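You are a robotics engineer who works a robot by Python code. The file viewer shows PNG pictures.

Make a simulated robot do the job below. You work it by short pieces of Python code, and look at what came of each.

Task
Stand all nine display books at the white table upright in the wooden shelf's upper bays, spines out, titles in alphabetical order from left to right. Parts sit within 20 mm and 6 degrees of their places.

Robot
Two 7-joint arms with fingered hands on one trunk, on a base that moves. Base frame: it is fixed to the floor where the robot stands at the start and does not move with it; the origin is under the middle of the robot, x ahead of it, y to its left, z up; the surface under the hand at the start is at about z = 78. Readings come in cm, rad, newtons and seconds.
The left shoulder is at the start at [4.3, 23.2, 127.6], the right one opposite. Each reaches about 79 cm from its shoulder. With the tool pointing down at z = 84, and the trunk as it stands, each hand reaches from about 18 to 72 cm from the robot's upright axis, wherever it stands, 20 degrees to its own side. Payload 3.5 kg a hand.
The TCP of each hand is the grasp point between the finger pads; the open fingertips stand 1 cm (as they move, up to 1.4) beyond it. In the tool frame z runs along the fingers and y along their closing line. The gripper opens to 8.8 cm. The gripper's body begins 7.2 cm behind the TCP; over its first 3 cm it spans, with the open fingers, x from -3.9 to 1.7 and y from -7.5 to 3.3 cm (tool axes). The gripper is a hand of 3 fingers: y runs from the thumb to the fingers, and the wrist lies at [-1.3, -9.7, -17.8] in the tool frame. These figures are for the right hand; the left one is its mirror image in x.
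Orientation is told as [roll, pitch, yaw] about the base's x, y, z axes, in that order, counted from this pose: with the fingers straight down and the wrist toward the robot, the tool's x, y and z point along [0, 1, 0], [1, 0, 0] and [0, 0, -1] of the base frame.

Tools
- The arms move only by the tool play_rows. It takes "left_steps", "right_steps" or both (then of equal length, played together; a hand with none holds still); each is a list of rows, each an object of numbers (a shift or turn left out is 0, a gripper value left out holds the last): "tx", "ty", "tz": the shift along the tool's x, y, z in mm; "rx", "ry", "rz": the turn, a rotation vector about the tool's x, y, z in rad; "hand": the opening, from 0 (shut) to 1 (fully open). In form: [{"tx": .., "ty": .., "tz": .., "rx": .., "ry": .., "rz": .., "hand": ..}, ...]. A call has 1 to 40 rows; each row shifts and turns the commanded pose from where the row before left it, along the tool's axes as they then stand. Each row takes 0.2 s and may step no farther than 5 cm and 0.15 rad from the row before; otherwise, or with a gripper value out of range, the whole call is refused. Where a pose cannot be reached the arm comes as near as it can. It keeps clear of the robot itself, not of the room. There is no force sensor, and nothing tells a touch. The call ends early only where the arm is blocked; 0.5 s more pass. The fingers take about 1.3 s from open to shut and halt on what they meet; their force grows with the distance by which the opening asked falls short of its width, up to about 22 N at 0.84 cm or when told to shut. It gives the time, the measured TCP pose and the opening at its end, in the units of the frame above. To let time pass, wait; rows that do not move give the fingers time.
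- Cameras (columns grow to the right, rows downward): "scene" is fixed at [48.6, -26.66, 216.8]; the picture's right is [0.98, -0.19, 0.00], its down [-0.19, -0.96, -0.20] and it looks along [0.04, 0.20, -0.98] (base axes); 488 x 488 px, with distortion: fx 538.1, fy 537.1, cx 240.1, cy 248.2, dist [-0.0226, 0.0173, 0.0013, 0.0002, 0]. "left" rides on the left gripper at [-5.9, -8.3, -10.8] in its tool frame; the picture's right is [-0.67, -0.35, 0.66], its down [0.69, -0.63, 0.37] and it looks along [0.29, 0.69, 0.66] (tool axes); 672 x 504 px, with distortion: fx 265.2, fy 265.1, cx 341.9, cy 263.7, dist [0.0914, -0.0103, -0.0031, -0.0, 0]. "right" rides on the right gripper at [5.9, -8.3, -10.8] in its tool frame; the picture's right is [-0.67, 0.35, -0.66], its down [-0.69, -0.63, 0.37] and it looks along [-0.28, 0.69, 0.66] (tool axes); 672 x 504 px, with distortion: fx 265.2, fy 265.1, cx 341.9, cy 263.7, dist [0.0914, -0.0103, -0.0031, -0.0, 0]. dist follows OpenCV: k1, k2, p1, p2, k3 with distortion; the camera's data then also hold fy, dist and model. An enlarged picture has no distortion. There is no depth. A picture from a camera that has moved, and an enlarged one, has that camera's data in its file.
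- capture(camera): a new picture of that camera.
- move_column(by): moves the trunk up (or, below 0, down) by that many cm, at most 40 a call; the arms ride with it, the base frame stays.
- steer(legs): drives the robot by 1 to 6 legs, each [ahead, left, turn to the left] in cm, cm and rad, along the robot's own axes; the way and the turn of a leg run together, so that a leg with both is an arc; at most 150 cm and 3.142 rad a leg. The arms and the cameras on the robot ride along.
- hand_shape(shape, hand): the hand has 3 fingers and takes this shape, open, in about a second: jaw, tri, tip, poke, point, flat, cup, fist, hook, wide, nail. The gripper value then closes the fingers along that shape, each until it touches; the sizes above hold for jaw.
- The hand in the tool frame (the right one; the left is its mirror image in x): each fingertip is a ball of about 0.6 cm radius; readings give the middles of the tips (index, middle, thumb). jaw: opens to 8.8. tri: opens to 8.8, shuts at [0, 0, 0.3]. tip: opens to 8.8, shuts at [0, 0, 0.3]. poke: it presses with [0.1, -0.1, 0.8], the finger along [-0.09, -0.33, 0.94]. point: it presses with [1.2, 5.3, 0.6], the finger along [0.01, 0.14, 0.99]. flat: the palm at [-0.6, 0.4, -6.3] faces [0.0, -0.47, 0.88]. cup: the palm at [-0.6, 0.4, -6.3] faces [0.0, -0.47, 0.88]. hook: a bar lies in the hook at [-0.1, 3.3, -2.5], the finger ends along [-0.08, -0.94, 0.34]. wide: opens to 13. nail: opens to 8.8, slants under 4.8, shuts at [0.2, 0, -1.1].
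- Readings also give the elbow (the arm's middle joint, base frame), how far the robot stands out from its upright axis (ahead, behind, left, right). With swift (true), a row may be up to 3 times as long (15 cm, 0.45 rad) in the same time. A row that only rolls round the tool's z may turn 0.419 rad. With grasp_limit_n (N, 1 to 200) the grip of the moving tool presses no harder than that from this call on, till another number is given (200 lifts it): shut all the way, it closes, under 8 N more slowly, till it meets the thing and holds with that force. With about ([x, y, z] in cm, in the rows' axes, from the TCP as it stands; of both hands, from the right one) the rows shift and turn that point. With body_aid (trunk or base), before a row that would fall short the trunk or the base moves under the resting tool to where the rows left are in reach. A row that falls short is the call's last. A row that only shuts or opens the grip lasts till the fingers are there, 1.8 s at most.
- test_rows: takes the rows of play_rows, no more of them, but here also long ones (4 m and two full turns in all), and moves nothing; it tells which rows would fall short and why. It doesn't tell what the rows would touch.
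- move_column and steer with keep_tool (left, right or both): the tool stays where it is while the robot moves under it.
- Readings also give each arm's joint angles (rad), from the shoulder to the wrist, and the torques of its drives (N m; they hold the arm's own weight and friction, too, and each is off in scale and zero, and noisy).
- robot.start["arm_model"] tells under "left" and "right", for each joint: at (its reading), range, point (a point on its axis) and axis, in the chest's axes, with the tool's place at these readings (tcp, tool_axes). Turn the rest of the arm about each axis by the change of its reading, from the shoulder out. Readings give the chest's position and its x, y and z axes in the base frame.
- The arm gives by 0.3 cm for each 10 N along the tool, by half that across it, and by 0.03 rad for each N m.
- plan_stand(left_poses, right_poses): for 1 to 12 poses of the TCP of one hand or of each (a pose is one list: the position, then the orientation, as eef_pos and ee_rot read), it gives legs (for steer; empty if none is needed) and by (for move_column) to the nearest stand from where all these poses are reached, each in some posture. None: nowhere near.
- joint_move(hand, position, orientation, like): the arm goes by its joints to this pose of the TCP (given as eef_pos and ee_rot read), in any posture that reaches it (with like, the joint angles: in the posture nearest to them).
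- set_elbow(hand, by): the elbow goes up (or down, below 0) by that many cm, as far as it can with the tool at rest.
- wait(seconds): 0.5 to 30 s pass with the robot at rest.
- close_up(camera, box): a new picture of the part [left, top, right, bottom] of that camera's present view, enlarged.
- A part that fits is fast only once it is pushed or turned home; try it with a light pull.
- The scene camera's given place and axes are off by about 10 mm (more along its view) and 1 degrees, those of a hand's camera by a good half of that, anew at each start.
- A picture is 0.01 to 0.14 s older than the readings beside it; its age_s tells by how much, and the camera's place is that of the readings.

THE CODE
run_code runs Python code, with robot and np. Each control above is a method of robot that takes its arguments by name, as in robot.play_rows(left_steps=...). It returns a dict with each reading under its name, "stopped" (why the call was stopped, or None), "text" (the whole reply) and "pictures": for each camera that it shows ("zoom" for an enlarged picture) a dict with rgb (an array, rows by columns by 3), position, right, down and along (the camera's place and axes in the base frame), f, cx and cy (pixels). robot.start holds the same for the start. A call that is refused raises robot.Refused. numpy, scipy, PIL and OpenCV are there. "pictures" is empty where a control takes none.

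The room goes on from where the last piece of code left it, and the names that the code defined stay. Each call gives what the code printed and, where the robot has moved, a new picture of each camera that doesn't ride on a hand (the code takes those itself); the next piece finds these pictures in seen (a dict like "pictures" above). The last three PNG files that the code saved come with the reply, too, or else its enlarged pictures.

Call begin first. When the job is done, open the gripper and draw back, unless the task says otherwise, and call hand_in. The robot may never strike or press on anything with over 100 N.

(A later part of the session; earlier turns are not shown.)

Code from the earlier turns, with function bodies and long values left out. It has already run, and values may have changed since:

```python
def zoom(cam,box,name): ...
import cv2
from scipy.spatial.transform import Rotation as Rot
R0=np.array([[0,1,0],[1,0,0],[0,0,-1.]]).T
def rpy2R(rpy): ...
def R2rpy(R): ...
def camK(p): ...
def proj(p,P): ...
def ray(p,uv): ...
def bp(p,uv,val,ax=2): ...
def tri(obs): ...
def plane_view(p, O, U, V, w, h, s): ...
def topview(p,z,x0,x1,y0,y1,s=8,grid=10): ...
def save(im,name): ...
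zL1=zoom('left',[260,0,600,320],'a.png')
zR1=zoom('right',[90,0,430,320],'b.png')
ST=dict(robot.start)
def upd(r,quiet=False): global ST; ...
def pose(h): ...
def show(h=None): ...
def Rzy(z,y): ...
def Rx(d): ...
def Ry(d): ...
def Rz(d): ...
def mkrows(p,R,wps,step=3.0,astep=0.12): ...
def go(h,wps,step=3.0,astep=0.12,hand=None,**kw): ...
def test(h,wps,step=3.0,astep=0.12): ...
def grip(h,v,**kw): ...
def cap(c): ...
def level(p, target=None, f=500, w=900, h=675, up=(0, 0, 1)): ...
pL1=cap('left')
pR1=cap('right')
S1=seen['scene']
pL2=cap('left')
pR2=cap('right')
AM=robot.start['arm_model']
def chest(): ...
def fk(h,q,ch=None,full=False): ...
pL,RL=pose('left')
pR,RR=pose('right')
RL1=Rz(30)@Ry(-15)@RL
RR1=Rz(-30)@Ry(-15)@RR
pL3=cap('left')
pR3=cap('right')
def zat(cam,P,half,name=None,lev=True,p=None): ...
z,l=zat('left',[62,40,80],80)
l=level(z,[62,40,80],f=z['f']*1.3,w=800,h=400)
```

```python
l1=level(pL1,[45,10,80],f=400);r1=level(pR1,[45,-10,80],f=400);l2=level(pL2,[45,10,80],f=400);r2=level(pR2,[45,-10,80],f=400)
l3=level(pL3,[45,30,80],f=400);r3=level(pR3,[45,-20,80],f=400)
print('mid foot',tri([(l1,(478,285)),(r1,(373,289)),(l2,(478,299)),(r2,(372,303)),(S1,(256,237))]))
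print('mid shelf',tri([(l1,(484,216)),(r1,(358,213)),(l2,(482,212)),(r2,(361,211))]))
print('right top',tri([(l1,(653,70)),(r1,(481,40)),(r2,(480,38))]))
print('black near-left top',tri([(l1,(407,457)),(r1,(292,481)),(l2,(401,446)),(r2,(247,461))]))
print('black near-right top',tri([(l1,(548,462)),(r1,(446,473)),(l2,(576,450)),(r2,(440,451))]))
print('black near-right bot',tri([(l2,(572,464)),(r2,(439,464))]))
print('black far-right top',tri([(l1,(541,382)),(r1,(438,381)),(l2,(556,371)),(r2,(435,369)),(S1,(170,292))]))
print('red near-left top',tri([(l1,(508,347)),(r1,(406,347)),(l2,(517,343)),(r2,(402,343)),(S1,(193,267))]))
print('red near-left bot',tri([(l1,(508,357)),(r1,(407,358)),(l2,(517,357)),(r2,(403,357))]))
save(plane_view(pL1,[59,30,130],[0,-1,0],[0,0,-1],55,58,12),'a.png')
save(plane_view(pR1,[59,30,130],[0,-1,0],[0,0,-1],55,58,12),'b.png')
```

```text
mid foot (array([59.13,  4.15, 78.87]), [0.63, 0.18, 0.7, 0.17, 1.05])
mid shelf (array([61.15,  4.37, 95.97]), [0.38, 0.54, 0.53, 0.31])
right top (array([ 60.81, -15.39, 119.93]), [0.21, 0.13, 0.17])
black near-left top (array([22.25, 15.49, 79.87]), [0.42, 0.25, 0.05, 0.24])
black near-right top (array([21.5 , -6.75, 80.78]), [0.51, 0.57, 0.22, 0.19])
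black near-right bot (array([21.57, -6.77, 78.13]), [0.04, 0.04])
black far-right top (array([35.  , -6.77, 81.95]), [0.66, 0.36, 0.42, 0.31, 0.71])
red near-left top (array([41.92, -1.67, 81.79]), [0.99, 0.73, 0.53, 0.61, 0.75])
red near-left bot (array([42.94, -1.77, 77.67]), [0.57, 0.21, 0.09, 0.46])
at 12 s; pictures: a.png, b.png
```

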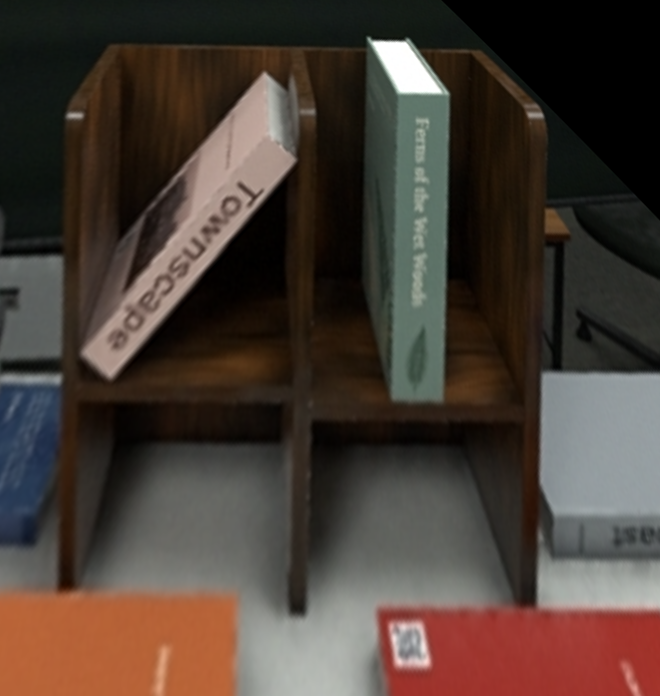

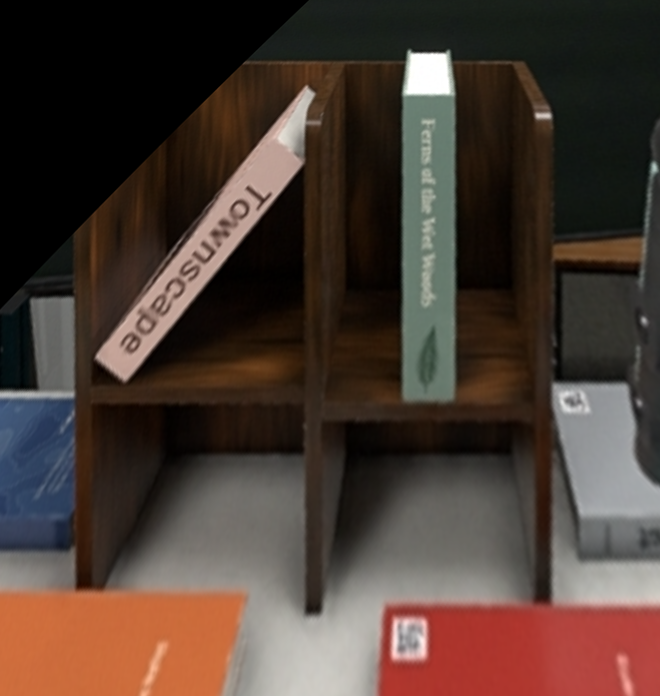

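```python
from scipy.optimize import least_squares
def rodr(a,t):
    K=np.array([[0,-a[2],a[1]],[a[2],0,-a[0]],[-a[1],a[0],0]]);return np.eye(3)+np.sin(t)*K+(1-np.cos(t))*K@K
AMn={h:dict(at=np.array(AM[h]['at']),P=np.array(AM[h]['point']),A=np.array(AM[h]['axis'])/np.linalg.norm(AM[h]['axis'],axis=1,keepdims=True),tcp=np.array(AM[h]['tcp']),T=Rot.from_matrix(np.array(AM[h]['tool_axes']).T).as_matrix(),rng=np.array(AM[h]['range'])) for h in AM}
def fk(h,q,ch=None,full=False):
    m=AMn[h]; c,C=ch if ch else chest()
    R=C.copy();t=c.copy();pts=np.zeros((7,3));axs=np.zeros((7,3))
    for i in range(7):
        a=m['A'][i];P=m['P'][i]
        pts[i]=R@P+t;axs[i]=R@a
        Ri=rodr(a,q[i]-m['at'][i])
        t=t+R@(P-Ri@P);R=R@Ri
    p=R@m['tcp']+t; Rt=R@m['T']
    return (p,Rt,pts,axs) if full else (p,Rt)
def lims(h):
    r=AMn[h]['rng'].copy(); r[5]=[-2.35,2.35]; return r[:,0]+0.05,r[:,1]-0.05
def ik(h,p,R,q0,ch=None,it=60,center=0.0):
    lo,hi=lims(h);q=np.clip(np.array(q0,float),lo,hi);mid=(lo+hi)/2;span=(hi-lo)/2
    for k in range(it):
        pp,RR,pts,axs=fk(h,q,ch,True)
        e=np.r_[(np.array(p)-pp)/25,Rot.from_matrix(R@RR.T).as_rotvec()]
        J=np.r_[np.cross(axs,pp-pts).T/25,axs.T]
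        if np.linalg.norm(e)<1e-4 and (center==0 or k>it-10): break
        free=np.ones(7)
        for _ in range(2):
            Jf=J*free;Ji=Jf.T@np.linalg.inv(Jf@Jf.T+1e-3*np.eye(6));dq=Ji@e
            if center and k<it-10:
                g=-center*((q-mid)/span)**5;dq=dq+(np.eye(7)-Ji@Jf)@(g*free)
            bad=((q<=lo)&(dq<0))|((q>=hi)&(dq>0))
            if not bad.any():break
            free[bad]=0
        dq*=min(1,0.4/(np.abs(dq).max()+1e-9));q=np.clip(q+dq,lo,hi)
    pp,RR=fk(h,q,ch)
    return q,np.linalg.norm(p-pp),Rot.from_matrix(R@RR.T).magnitude()
def iks(h,p,R,ch=None,n=20):
    lo,hi=lims(h);out=[];rs=np.random.RandomState(0)
    for i in range(n):
        q,e,a=ik(h,np.array(p,float),R,lo+(hi-lo)*(0.15+0.7*rs.rand(7)),ch,80,0.5)
        if e<0.1 and a<0.01:
            m=np.minimum(q-lo,hi-q).min()
            if not any(np.abs(q-o[1]).max()<0.5 for o in out): out.append((m,q,fk(h,q,ch,True)[2][3]))
    out.sort(key=lambda o:-o[0]);return out
def prs(o,k=4):
    for m,q,e in o[:k]: print('   m %.2f'%m,q.round(2),'elb',e.round(0))
    if not o: print('   none')
print(chest())
ch=chest()
for h,y in [('left',20),('right',-20)]:
  for nm,ty in [('fingers top',[0,0,1]),('thumb top',[0,0,-1])]:
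    print(h,nm);prs(iks(h,[18.5,y,80],Rzy([1,0,0],ty),ch))
ch2=(ch[0]+[28,0,10],ch[1])
for h,y in [('left',10),('right',-10)]:
  for nm,ty in [('fingers left',[0,1,0]),('fingers right',[0,-1,0])]:
    print(h,nm);prs(iks(h,[59,y,108],Rzy([1,0,0],ty),ch2))
```

```text
(array([-2.8260e+01,  3.0000e-02,  1.0422e+02]), array([[ 9.603e-01, -1.200e-03,  2.789e-01],
       [ 1.100e-03,  1.000e+00,  3.000e-04],
       [-2.789e-01,  0.000e+00,  9.603e-01]]))
left fingers top
   m 0.66 [ 0.14  0.31 -0.33  1.78  0.47  0.91 -0.85] elb [-26.  32.  74.]
   m 0.34 [ 0.33  0.66 -0.71  1.79 -1.57 -1.33  2.61] elb [-19.  40.  78.]
   m 0.00 [ 0.12 -0.35  0.26  1.78  2.75 -0.87 -2.5 ] elb [-27.  14.  75.]
left thumb top
   m 0.14 [ 0.28  0.14 -0.2   2.32  2.49  1.68 -0.21] elb [-21.  27.  73.]
   m 0.11 [ 0.79  1.03 -0.91  2.35  0.61 -1.72 -1.25] elb [-8. 46. 89.]
right fingers top
   m 0.66 [ 0.14  0.31 -0.33  1.78  0.47  0.91 -0.85] elb [-26. -32.  74.]
   m 0.34 [ 0.32  0.66 -0.71  1.79 -1.57 -1.33  2.61] elb [-19. -40.  78.]
   m 0.00 [ 0.12 -0.35  0.26  1.78  2.74 -0.87 -2.49] elb [-27. -14.  75.]
right thumb top
   m 0.14 [ 0.28  0.15 -0.19  2.32  2.49  1.68 -0.21] elb [-21. -27.  73.]
   m 0.11 [ 0.78  1.03 -0.91  2.35  0.61 -1.72 -1.25] elb [ -8. -46.  89.]
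left fingers left
   m 0.27 [ 0.95 -0.08 -0.36  1.67  1.38  1.74 -1.23] elb [23. 16. 91.]
   m 0.18 [ 2.4   0.34 -2.34  1.69  1.69 -2.11 -1.45] elb [ 32.  16. 129.]
   m 0.09 [ 0.89 -0.26 -0.2   1.67 -0.95 -1.49  2.83] elb [21. 12. 90.]
   m 0.03 [ 1.14  0.26 -0.7   1.69 -0.04 -2.27 -2.8 ] elb [29. 24. 95.]
left fingers right
   m 0.46 [ 0.9   0.72 -0.4   2.    0.65 -0.7  -0.9 ] elb [25. 39. 96.]
   m 0.45 [ 1.17  1.05 -0.84  2.01  0.16 -0.57 -0.12] elb [ 26.  44. 106.]
   m 0.44 [ 2.06  1.16 -2.    2.02  2.28  0.87 -2.45] elb [ 29.  41. 124.]
   m 0.05 [ 0.81  0.4  -0.14  1.99 -2.76  0.92  1.35] elb [23. 32. 91.]
right fingers left
   m 0.46 [ 0.9   0.72 -0.4   2.    0.65 -0.7  -0.9 ] elb [ 25. -39.  96.]
   m 0.45 [ 1.16  1.06 -0.84  2.02  0.16 -0.57 -0.12] elb [ 26. -44. 106.]
   m 0.44 [ 2.06  1.17 -2.    2.02  2.28  0.87 -2.45] elb [ 29. -41. 124.]
   m 0.05 [ 0.81  0.4  -0.14  2.   -2.76  0.92  1.35] elb [ 23. -32.  91.]
right fingers right
   m 0.27 [ 0.94 -0.08 -0.35  1.68  1.38  1.74 -1.23] elb [ 23. -16.  91.]
   m 0.18 [ 2.4   0.34 -2.34  1.69  1.69 -2.11 -1.45] elb [ 32. -16. 129.]
   m 0.09 [ 0.89 -0.26 -0.2   1.67 -0.95 -1.49  2.82] elb [ 21. -12.  90.]
   m 0.03 [ 1.14  0.26 -0.7   1.69 -0.04 -2.27 -2.81] elb [ 29. -24.  95.]
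at 12 s; pictures: none, as the robot has not moved
```

```python
VIEWS=[('left',pL),('right',pR),('left',pL1),('right',pR1),('left',pL2),('right',pR2),('left',pL3),('right',pR3)]
upd(robot.move_column(by=16))
show()
def trygo(h,wps,**kw):
    t=test(h,wps)
    if 'would fall short' in t: print(t); return False
    go(h,wps,**kw); return True
trygo('left',[([18,30,116],Rz(-30)@Ry(-25)@R0)],step=4)
trygo('right',[([18,-25,116],Rz(30)@Ry(-25)@R0)],step=4)
show()
pL4=cap('left');pR4=cap('right');VIEWS+=[('left',pL4),('right',pR4)]
save(pL4['rgb'],'a.png');save(pR4['rgb'],'b.png')
```

```text
left p [ 12.37  42.   120.9 ] z [ 0.194  0.113 -0.974] y [0.844 0.488 0.225] gap 8.76 jaw q [ 1.13  1.8  -0.68  2.1  -2.49  1.68 -2.43] elb [-23.64, 52.4, 130.41]
right p [ 12.21 -36.16 118.78] z [ 0.194 -0.112 -0.975] y [ 0.845 -0.485  0.224] gap 8.76 jaw q [ 1.23  1.66 -0.76  2.22 -2.68  1.91 -2.37] elb [-19.55, -51.46, 129.04]
base [-33.4, 0.18, 0.006] chest [-34.33, 0.01, 121.02] trunk [-28.9, 16.6] t 14.3
left hand would fall short: row 9 (row 9: joint 7 at its end (1 is at the shoulder); short by 0.7 cm and 0.052 rad; another posture of the arm reaches the last pose; with body_aid the robot looks for a place from which the rows are in reach)
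left fingertips at the last pose, as now bent (base frame): [[21.4, 27.3, 117.9], [22.2, 28.5, 117.9], [13.9, 32.3, 113.8]]
left p [ 12.26  41.86 121.01] z [ 0.197  0.113 -0.974] y [0.843 0.487 0.227] gap 8.76 jaw q [ 1.13  1.8  -0.68  2.1  -2.49  1.68 -2.43] elb [-23.56, 52.2, 130.69]
right p [ 17.84 -24.97 116.05] z [ 0.376  0.21  -0.903] y [0.781 0.453 0.43 ] gap 8.76 jaw q [ 0.97  1.57 -0.69  2.06 -1.98  0.72 -2.9 ] elb [-18.41, -51.87, 124.97]
base [-33.41, 0.18, 0.006] chest [-34.36, 0.02, 121.08] trunk [-28.9, 16.6] t 16.8
at 17 s; pictures: scene, a.png, b.png
```

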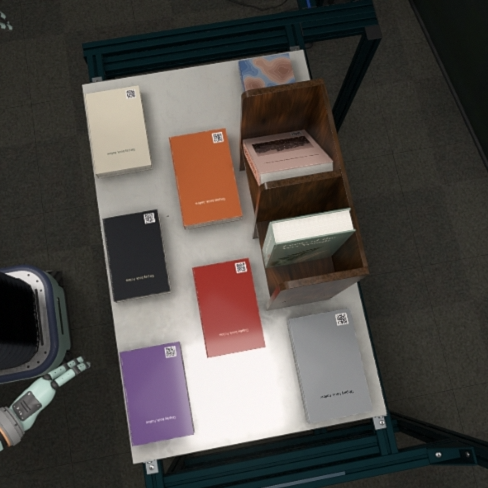

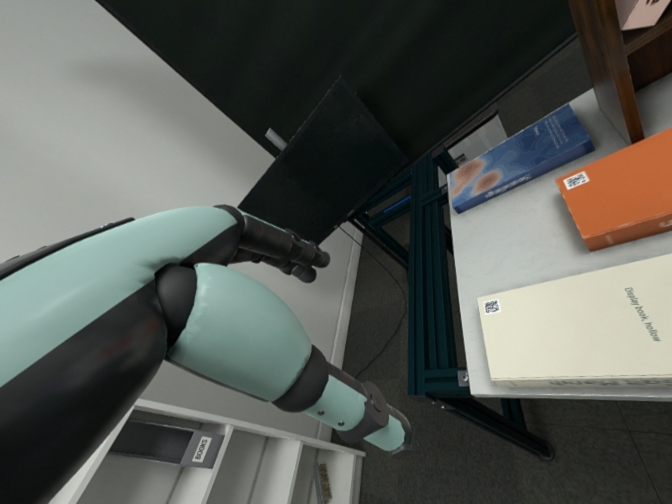

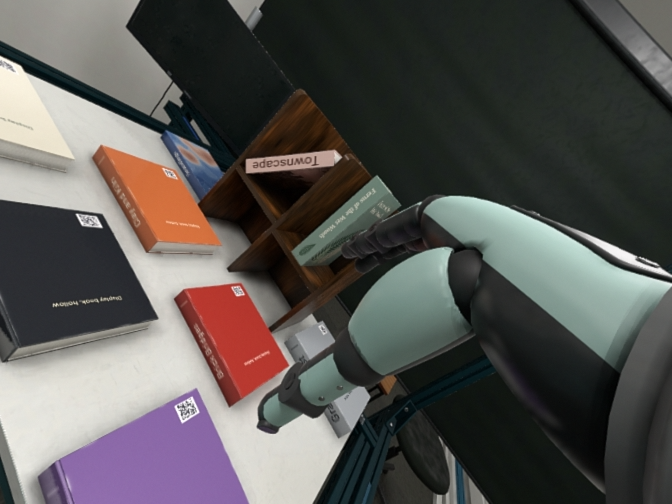

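```python
def addv(h):
    p=cap(h);VIEWS.append((h,p));return p
trygo('left',[([18,28,116],Rz(-18)@Ry(-20)@R0)],step=4)
a=addv('left')
upd(robot.steer(legs=[[22,0,0]]))
b=addv('left');c=addv('right')
trygo('left',[([40,20,106],Rz(0)@Ry(15)@R0)],step=4)
trygo('right',[([40,-14,106],Rz(0)@Ry(15)@R0)],step=4)
d=addv('left');e=addv('right')
show()
save(np.hstack([b['rgb'],c['rgb']]),'a.png');save(np.hstack([d['rgb'],e['rgb']]),'b.png');save(a['rgb'],'c.png')
```

```text
left p [ 39.97  19.99 105.98] z [-0.257 -0.001 -0.966] y [ 0.966  0.003 -0.257] gap 8.76 jaw q [ 1.38  1.09 -1.08  1.78 -2.37  1.72 -2.68] elb [16.58, 43.37, 123.57]
right p [ 40.04 -13.81 106.05] z [-0.255 -0.005 -0.967] y [ 0.967  0.004 -0.255] gap 8.76 jaw q [ 1.49  0.95 -1.18  1.74 -2.39  1.74 -2.56] elb [19.33, -38.96, 124.56]
base [-11.68, -0.1, 0.003] chest [-12.06, -0.02, 120.98] trunk [-28.6, 16.8] t 26.8
at 27 s; pictures: scene, a.png, b.png, c.png
```

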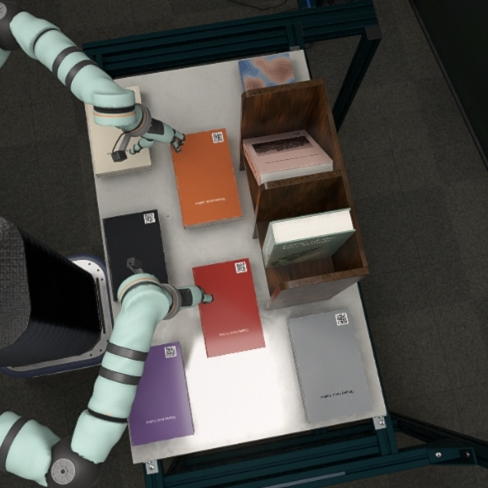

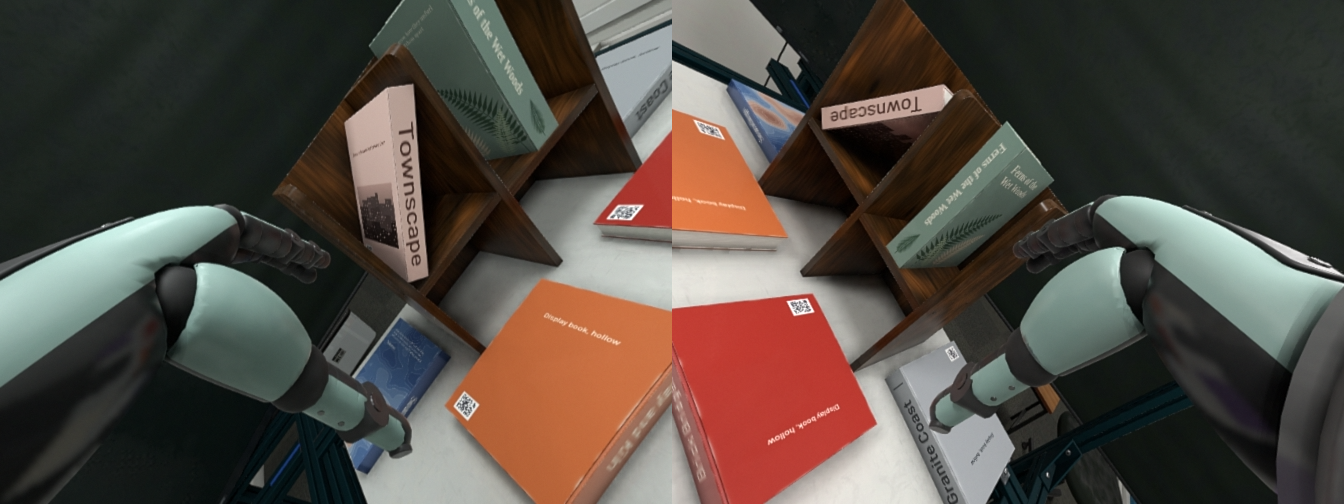

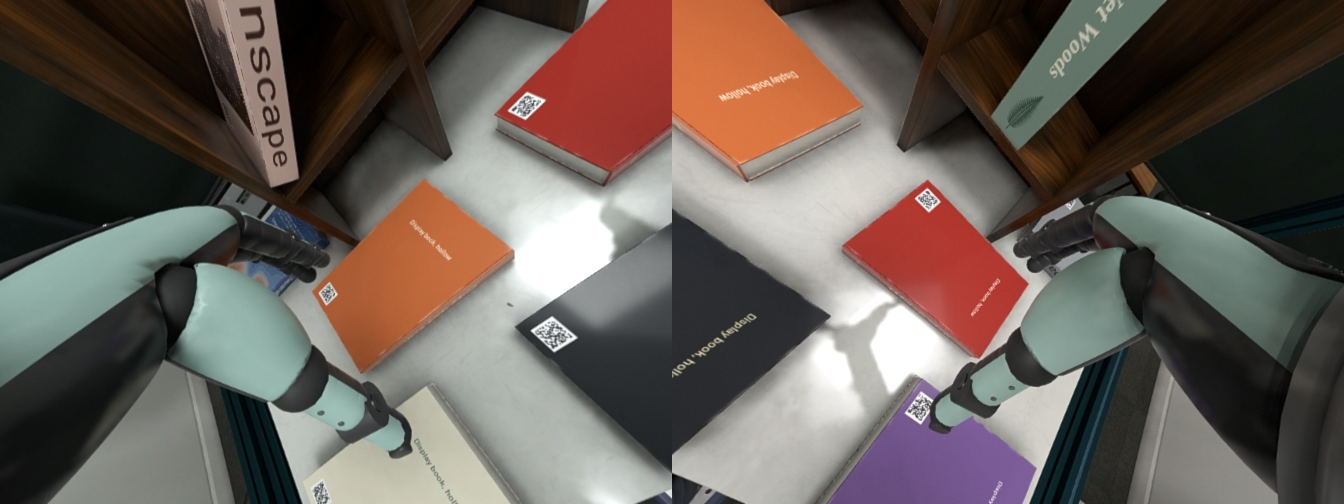

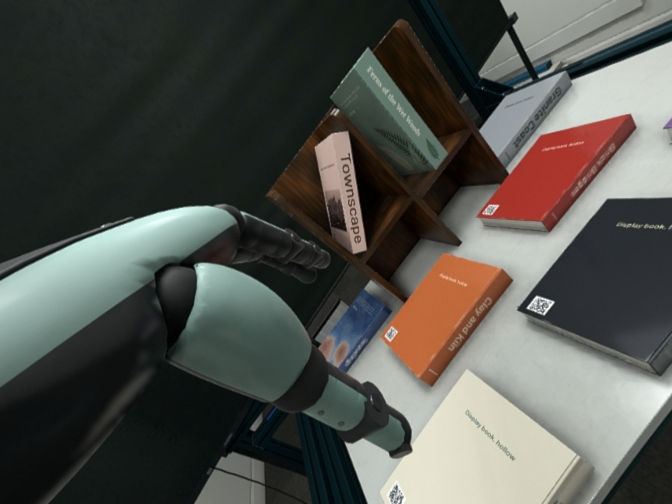

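```python
CAL={c:np.zeros(6) for c in ['left','right','scene']}
def cor(cam,p,cal=None):
    x=(cal or CAL)[cam];q=dict(p)
    Rc=Rot.from_matrix(np.array([p['right'],p['down'],p['along']]).T).as_matrix()
    R2=Rc@Rot.from_rotvec(x[:3]).as_matrix()
    q['position']=np.array(p['position'])+Rc@x[3:];q['right'],q['down'],q['along']=R2[:,0],R2[:,1],R2[:,2];return q
ALLV=VIEWS+[('scene',S1)]
F={}
for n,uv in dict(cream=(130,94),orange=(218,137),black=(149,217),red=(241,267),purple=(170,351),grey=(341,318)).items():
    F['q'+n]=dict(P=bp(S1,uv,81.3)[0]+[1,0,0],U=[0,-1,0],V=[-1,0,0],w=4.2,h=4.2)
for n,uv in dict(cream=(120,151),orange=(211,201),black=(140,279),red=(233,331),purple=(160,418),grey=(337,395)).items():
    F['t'+n]=dict(P=bp(S1,uv,81.3)[0]+[1,0,0],U=[0,-1,0],V=[-1,0,0],w=3,h=8)
F['leaf']=dict(P=np.array([60.8,-5.4,99.5]),U=[0,-1,0],V=[0,0,-1],w=3.6,h=6)
F['fern']=dict(P=np.array([60.8,-5.4,115]),U=[0,-1,0],V=[0,0,-1],w=3.6,h=7)
F['ape']=dict(P=np.array([60.8,19,102]),U=[0,-1,0],V=[0,0,-1],w=4,h=5)
F['town']=dict(P=np.array([60.8,11,112]),U=[0,-1,0],V=[0,0,-1],w=4,h=5)
def patch(p,f,m=0,s=16):
    U=np.array(f['U']);V=np.array(f['V']);w=f['w']+2*m;h=f['h']+2*m
    return plane_view(p,f['P']-U*w/2-V*h/2,U,V,w+1e-6,h+1e-6,s)
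def quality(cam,p,f):
    U=np.array(f['U']);V=np.array(f['V'])
    a=proj(p,[f['P'],f['P']+U,f['P']+V]);H,W=p['rgb'].shape[:2]
    if not(14<a[0,0]<W-14 and 14<a[0,1]<H-14): return 0
    return np.linalg.svd(a[1:]-a[0])[1][1]
def match(m=2.5,s=16,thr=0.72):
    obs=[];tm=[]
    for n,f in F.items():
        qs=[quality(c,cor(c,p),f) for c,p in ALLV]
        ref=f.get('ref')
        if ref is None: ref=int(np.argmax(qs))
        T=patch(cor(*ALLV[ref]),f,0,s);tm.append(cv2.resize(patch(cor(*ALLV[ref]),f,1,s),(110,130)));T=cv2.cvtColor(T,cv2.COLOR_RGB2GRAY).astype(np.float32)
        for i,(c,p) in enumerate(ALLV):
            if qs[i]<2.0: continue
            pc=cor(c,p);I=cv2.cvtColor(patch(pc,f,m,s),cv2.COLOR_RGB2GRAY).astype(np.float32)
            sg=max(1,0.5*s/qs[i])
            r=cv2.matchTemplate(cv2.GaussianBlur(I,(0,0),1),cv2.GaussianBlur(T,(0,0),sg),cv2.TM_CCOEFF_NORMED)
            _,mx,_,l=cv2.minMaxLoc(r)
            if mx<thr or min(l)<1 or l[0]>=r.shape[1]-1 or l[1]>=r.shape[0]-1: continue
            sp=lambda a,b,c:0.5*(a-c)/(a-2*b+c)
            dx=l[0]+sp(*r[l[1],l[0]-1:l[0]+2]);dy=l[1]+sp(*r[l[1]-1:l[1]+2,l[0]])
            P=f['P']+np.array(f['U'])*(dx/s-m)+np.array(f['V'])*(dy/s-m)
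            obs.append((n,i,proj(pc,P)[0],mx))
    return obs,np.hstack(tm)
obs,tm=match()
save(np.vstack([tm[:,:880],tm[:,880:]]),'a.png')
for n in F: print(n,F[n]['P'].round(1),[(i,round(m,2)) for nn,i,uv,m in obs if nn==n])
```

```text
Traceback (most recent call last):
  File "code14", line 45, in <module>
    obs,tm=match()
           ~~~~~^^
  File "code14", line 29, in match
    qs=[quality(c,cor(c,p),f) for c,p in ALLV]
                  ~~~^^^^^
  File "code14", line 4, in cor
    x=(cal or CAL)[cam];q=dict(p)
                          ~~~~^^^
TypeError: cannot convert dictionary update sequence element #0 to a sequence
at 27 s; pictures: none, as the robot has not moved
```

```python
VIEWS=[v for v in VIEWS if isinstance(v[1],dict)]
ALLV=VIEWS+[('left',zL1),('right',zR1),('scene',S1)]
obs,tm=match()
save(np.vstack([tm[:,:880],tm[:,880:]]),'a.png')
for n in F: print(n,F[n]['P'].round(1),[(i,round(m,2)) for nn,i,uv,m in obs if nn==n])
```

```text
qcream [33.8 48.8 81.3] [(0, 0.74), (4, 0.84), (6, 0.84), (8, 0.88), (11, 0.99), (15, 0.85)]
qorange [55.1 31.7 81.3] [(0, 0.97), (1, 0.97), (4, 0.97), (6, 0.97), (8, 0.97), (9, 1.0), (10, 0.96), (11, 0.97), (15, 0.96)]
qblack [33.3 13.3 81.3] [(0, 0.91), (1, 0.84), (2, 0.85), (3, 0.8), (7, 0.81), (8, 0.96), (11, 1.0), (15, 0.87)]
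qred [54.3 -4.4 81.3] [(0, 0.98), (1, 0.97), (2, 0.96), (3, 0.95), (7, 0.97), (8, 0.98), (9, 0.98), (10, 0.98), (11, 0.98), (12, 0.99), (13, 0.99), (14, 1.0), (15, 0.97)]
qpurple [ 32.9 -21.6  81.3] [(0, 0.78), (1, 0.79), (2, 0.78), (5, 1.0), (7, 0.74), (15, 0.74)]
qgrey [ 76.3 -21.9  81.3] [(0, 0.78), (12, 0.83), (13, 1.0)]
tcream [28.6 32.9 81.3] [(0, 0.9), (2, 0.96), (4, 1.0), (6, 0.97), (8, 0.98), (15, 0.87)]
torange [50.  14.4 81.3] [(0, 0.96), (1, 0.98), (2, 0.95), (3, 0.94), (7, 0.95), (8, 0.94), (9, 0.98), (10, 0.82), (11, 0.98), (12, 1.0), (14, 0.97), (15, 0.94)]
tblack [28.5 -2.4 81.3] [(1, 0.73), (2, 0.75), (3, 0.75), (7, 0.74), (12, 1.0), (15, 0.76)]
tred [ 49.2 -19.8  81.3] [(0, 0.97), (1, 0.97), (2, 0.96), (3, 0.96), (5, 0.99), (7, 0.99), (8, 0.97), (10, 1.0), (12, 0.98), (13, 0.89), (15, 0.8)]
tpurple [ 27.8 -36.9  81.3] [(5, 1.0), (15, 0.93)]
tgrey [ 71.  -40.   81.3] [(0, 0.94), (7, 0.94), (9, 0.81), (10, 0.96), (13, 0.99), (15, 0.91)]
leaf [60.8 -5.4 99.5] [(0, 0.99), (1, 0.99), (2, 0.99), (3, 0.99), (7, 0.99), (8, 0.99), (9, 0.99), (10, 0.99), (12, 1.0), (13, 0.98), (14, 0.98)]
fern [ 60.8  -5.4 115. ] [(0, 0.94), (1, 0.91), (7, 0.93), (8, 0.93), (10, 0.94), (13, 0.95), (14, 0.99)]
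ape [ 60.8  19.  102. ] [(0, 0.92), (1, 0.83), (2, 0.85), (7, 0.79), (8, 0.89), (9, 0.91), (10, 0.79), (11, 1.0), (13, 0.96), (14, 0.86)]
town [ 60.8  11.  112. ] [(1, 0.97), (2, 0.94), (7, 0.81), (10, 0.79), (14, 1.0)]
at 27 s; pictures: a.png
```

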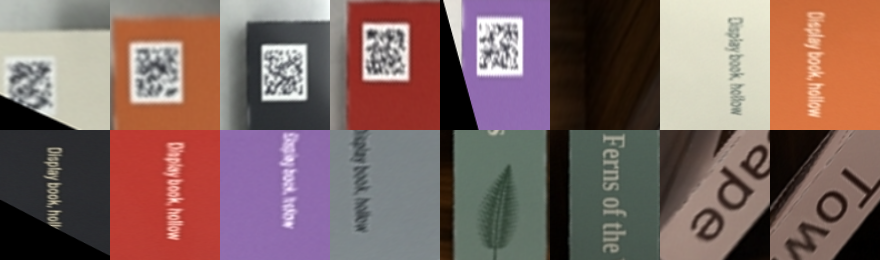

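```python
F['qcream']['ref']=4;F['qgrey']['ref']=15;F['tblack']['ref']=7;F['tpurple']['ref']=15;F['tgrey']['ref']=0;F['qpurple']['ref']=7
def BA(obs,perview=True):
    names=[n for n in F if sum(o[0]==n for o in obs)>=2];obs=[o for o in obs if o[0] in names]
    nv=len(ALLV)
    x0=np.r_[CAL['left'],CAL['right'],CAL['scene'],np.concatenate([F[n]['P'] for n in names]),np.zeros(6*nv)]
    k0=18+3*len(names)
    byv={i:[o for o in obs if o[1]==i] for i in range(nv)}
    def res(x):
        cal=dict(left=x[:6],right=x[6:12],scene=x[12:18]);P=x[18:k0].reshape(-1,3);dv=x[k0:].reshape(-1,6);out=[]
        for i,os_ in byv.items():
            if not os_: continue
            c,p=ALLV[i];pc=cor(c,p,{c:cal[c]+dv[i]})
            uv=proj(pc,[P[names.index(o[0])] for o in os_])
            out.append(((uv-np.array([o[2] for o in os_]))/(0.25*(p['f']/265 if c!='scene' else 1))).ravel())
        out.append((dv/np.array([.0015]*3+[.08]*3)).ravel())
        out.append(x[:12]/np.array(([.012]*3+[.6]*3)*2));out.append(x[12:18]/np.array([.02]*3+[1,1,2]))
        return np.concatenate(out)
    s=least_squares(res,x0,loss='soft_l1',f_scale=2,x_scale='jac',max_nfev=30)
    x=s.x;CAL.update(left=x[:6],right=x[6:12],scene=x[12:18])
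    for j,n in enumerate(names):F[n]['P']=x[18+3*j:21+3*j].copy()
    r=res(x)[:2*len(obs)];sd=np.sqrt(np.diag(np.linalg.inv(s.jac.T@s.jac)))
    print('rms',np.sqrt(np.mean(r**2)),'med',np.median(np.abs(r)),len(obs))
    return x[k0:].reshape(-1,6),sd
np.set_printoptions(suppress=True,linewidth=160)
for it in range(3):
    obs,tm=match(m=2.5 if it==0 else 1.0,thr=0.75);dv,sd=BA(obs)
for c in CAL: print(c,CAL[c].round(4))
print(sd[:18].round(3));print(dv.round(3))
for n in F: print(n,F[n]['P'].round(2),sum(o[0]==n for o in obs))
```

```text
rms 3.1045940608658054 med 0.26319466883795783 113
rms 0.3339637274338147 med 0.20052181333201005 113
rms 0.3385644913046372 med 0.20172168333488186 113
left [ 0.0155  0.0205 -0.001  -0.0182  0.063   1.0908]
right [-0.0047 -0.0031 -0.0004  0.17    0.2162  0.4492]
scene [ 0.0018  0.0106 -0.0122 -0.1947  0.4065  0.1461]
[0.002 0.002 0.001 0.116 0.131 0.109 0.002 0.002 0.001 0.146 0.109 0.099 0.004 0.005 0.002 0.705 0.556 0.293]
[[-0.001  0.001 -0.     0.058  0.027 -0.018]
 [-0.     0.     0.     0.026  0.026 -0.023]
 [-0.    -0.     0.    -0.016  0.033 -0.021]
 [ 0.     0.001 -0.     0.027  0.005 -0.043]
 [ 0.001 -0.    -0.    -0.036 -0.029 -0.045]
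 [ 0.001  0.     0.     0.034 -0.03  -0.022]
 [-0.    -0.     0.001 -0.001  0.03   0.047]
 [-0.001 -0.     0.    -0.015  0.016 -0.012]
 [-0.001 -0.     0.002  0.039  0.028  0.043]
 [ 0.001  0.    -0.001 -0.025 -0.076 -0.017]
 [-0.001 -0.    -0.001 -0.081 -0.002  0.075]
 [ 0.     0.     0.     0.016 -0.     0.013]
 [ 0.001  0.     0.     0.073 -0.025  0.014]
 [ 0.    -0.    -0.001 -0.032 -0.017  0.014]
 [-0.001 -0.001 -0.001 -0.066  0.015  0.024]
 [ 0.     0.    -0.    -0.001  0.003  0.   ]]
qcream [34.29 48.08 81.65] 3
qorange [55.25 30.15 82.05] 9
qblack [33.72 12.82 81.14] 8
qred [53.38 -4.63 81.39] 13
qpurple [ 32.74 -21.97  81.44] 6
qgrey [ 76.31 -21.95  81.3 ] 1
tcream [29.1  32.59 81.57] 6
torange [49.93 13.32 82.03] 11
tblack [28.57 -2.81 81.17] 6
tred [ 49.21 -20.12  81.37] 11
tpurple [ 29.55 -37.41  81.47] 2
tgrey [ 69.06 -41.11  82.18] 5
leaf [ 59.19  -6.08 100.55] 11
fern [ 59.18  -5.71 115.21] 7
ape [ 59.45  18.39 102.03] 10
town [ 59.52  10.1  112.08] 5
at 27 s; pictures: none, as the robot has not moved
```

```python
def gridded(p,O,U,V,w,h,s,g=5,gain=1.0,alpha=0.3):
    im=plane_view(p,O,U,V,w,h,s)
    if gain!=1: im=(255*(im/255.)**(1/gain)).astype(np.uint8)
    im=im.copy();ov=im.copy();O=np.array(O,float)
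    for D,L,vert in [(np.array(U),w,True),(np.array(V),h,False)]:
        ax=int(np.argmax(np.abs(D)));sg=np.sign(D[ax]);a,b=sorted([O[ax],O[ax]+sg*L])
        for v in range(int(np.ceil(a)),int(np.floor(b))+1):
            k=int(round((v-O[ax])*sg*s))
            if v%g==0:
                if vert: cv2.line(ov,(k,0),(k,im.shape[0]),(0,255,255),1)
                else: cv2.line(ov,(0,k),(im.shape[1],k),(0,255,255),1)
                for I in (im,ov): cv2.putText(I,str(v),(k+2,22) if vert else (10,k-2),0,0.45,(255,255,0),1)
            for I in (im,ov):
                if vert: cv2.line(I,(k,0),(k,7),(255,255,0),1)
                else: cv2.line(I,(0,k),(7,k),(255,255,0),1)
    return cv2.addWeighted(im,1-alpha,ov,alpha,0)
def front(p,x,y1,y0,z1,z0,s=20,**k): return gridded(p,[x,y1,z1],[0,-1,0],[0,0,-1],y1-y0,z1-z0,s,**k)
def top(p,z,x0,x1,y1,y0,s=10,**k): return gridded(p,[x1,y1,z],[0,-1,0],[-1,0,0],y1-y0,x1-x0,s,**k)
def side(p,y,x0,x1,z1,z0,s=20,**k): return gridded(p,[x0,y,z1],[1,0,0],[0,0,-1],x1-x0,z1-z0,s,**k)
def V(i): return cor(*ALLV[i])
save(front(V(13),59.2,27,-19,126,76,20,gain=1.6),'a.png')
save(front(V(14),59.2,27,-19,126,76,20,gain=1.6),'b.png')
save(top(V(15),81.5,15,85,58,-50,10),'c.png')
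```

```text
at 27 s; pictures: a.png, b.png, c.png
```

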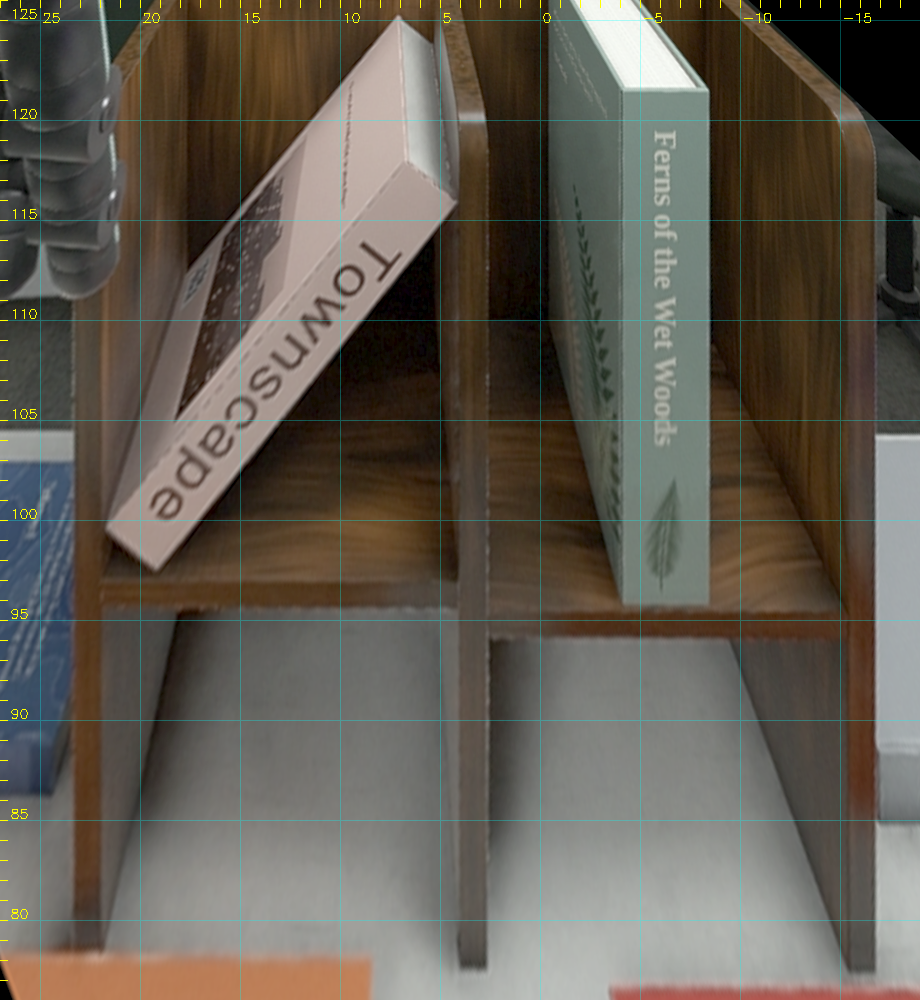

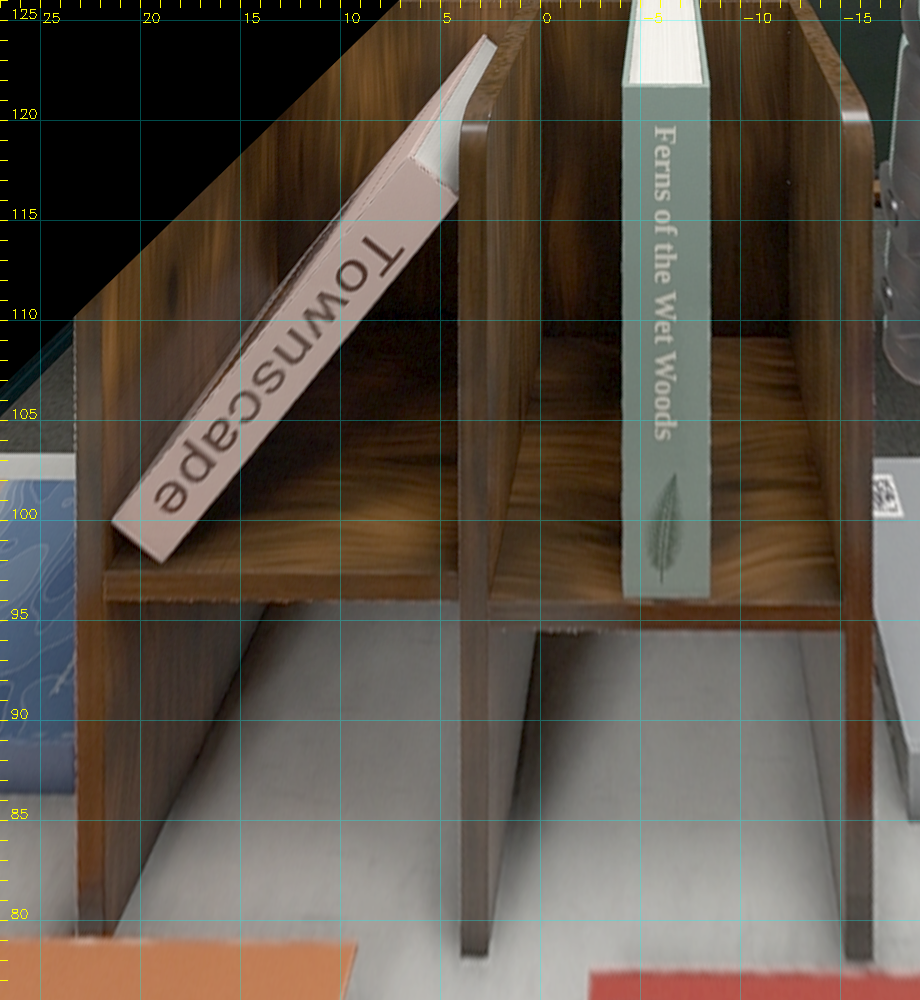

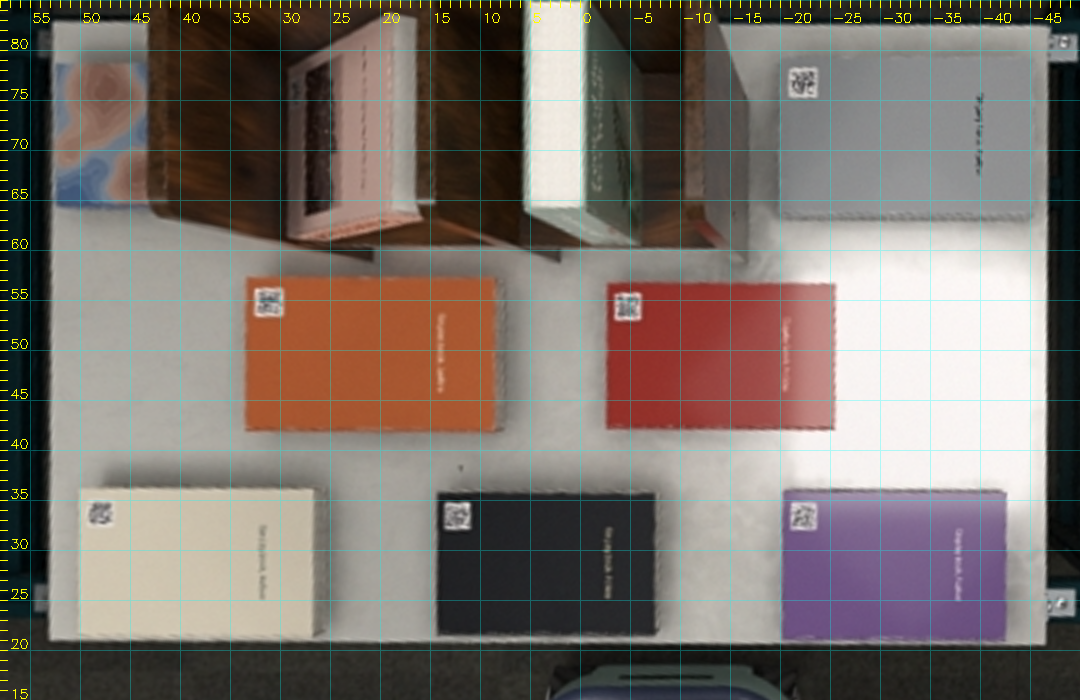

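```python
save(np.vstack([front(V(i),59.0,27,-19,102,92,22,gain=1.8) for i in (9,10,2,12,11)]),'a.png')
save(np.vstack([front(V(2),21.6,30,-25,85,72,20,gain=1.5),front(V(3),21.6,30,-25,85,72,20,gain=1.5),front(V(5),21.3,0,-55,85,72,20,gain=1.5),front(V(4),21.3,60,5,85,72,20,gain=1.0)]),'b.png')
save(np.vstack([front(V(2),42.0,35,-26,85,75,18,gain=1.2),front(V(3),42.0,35,-26,85,75,18,gain=1.2),front(V(7),42.0,35,-26,85,75,18,gain=1.2),front(V(5),63.3,0,-61,85,75,18,gain=1.2),front(V(4),64.3,61,0,85,75,18,gain=1.2)]),'c.png')
```

```text
at 27 s; pictures: a.png, b.png, c.png
```

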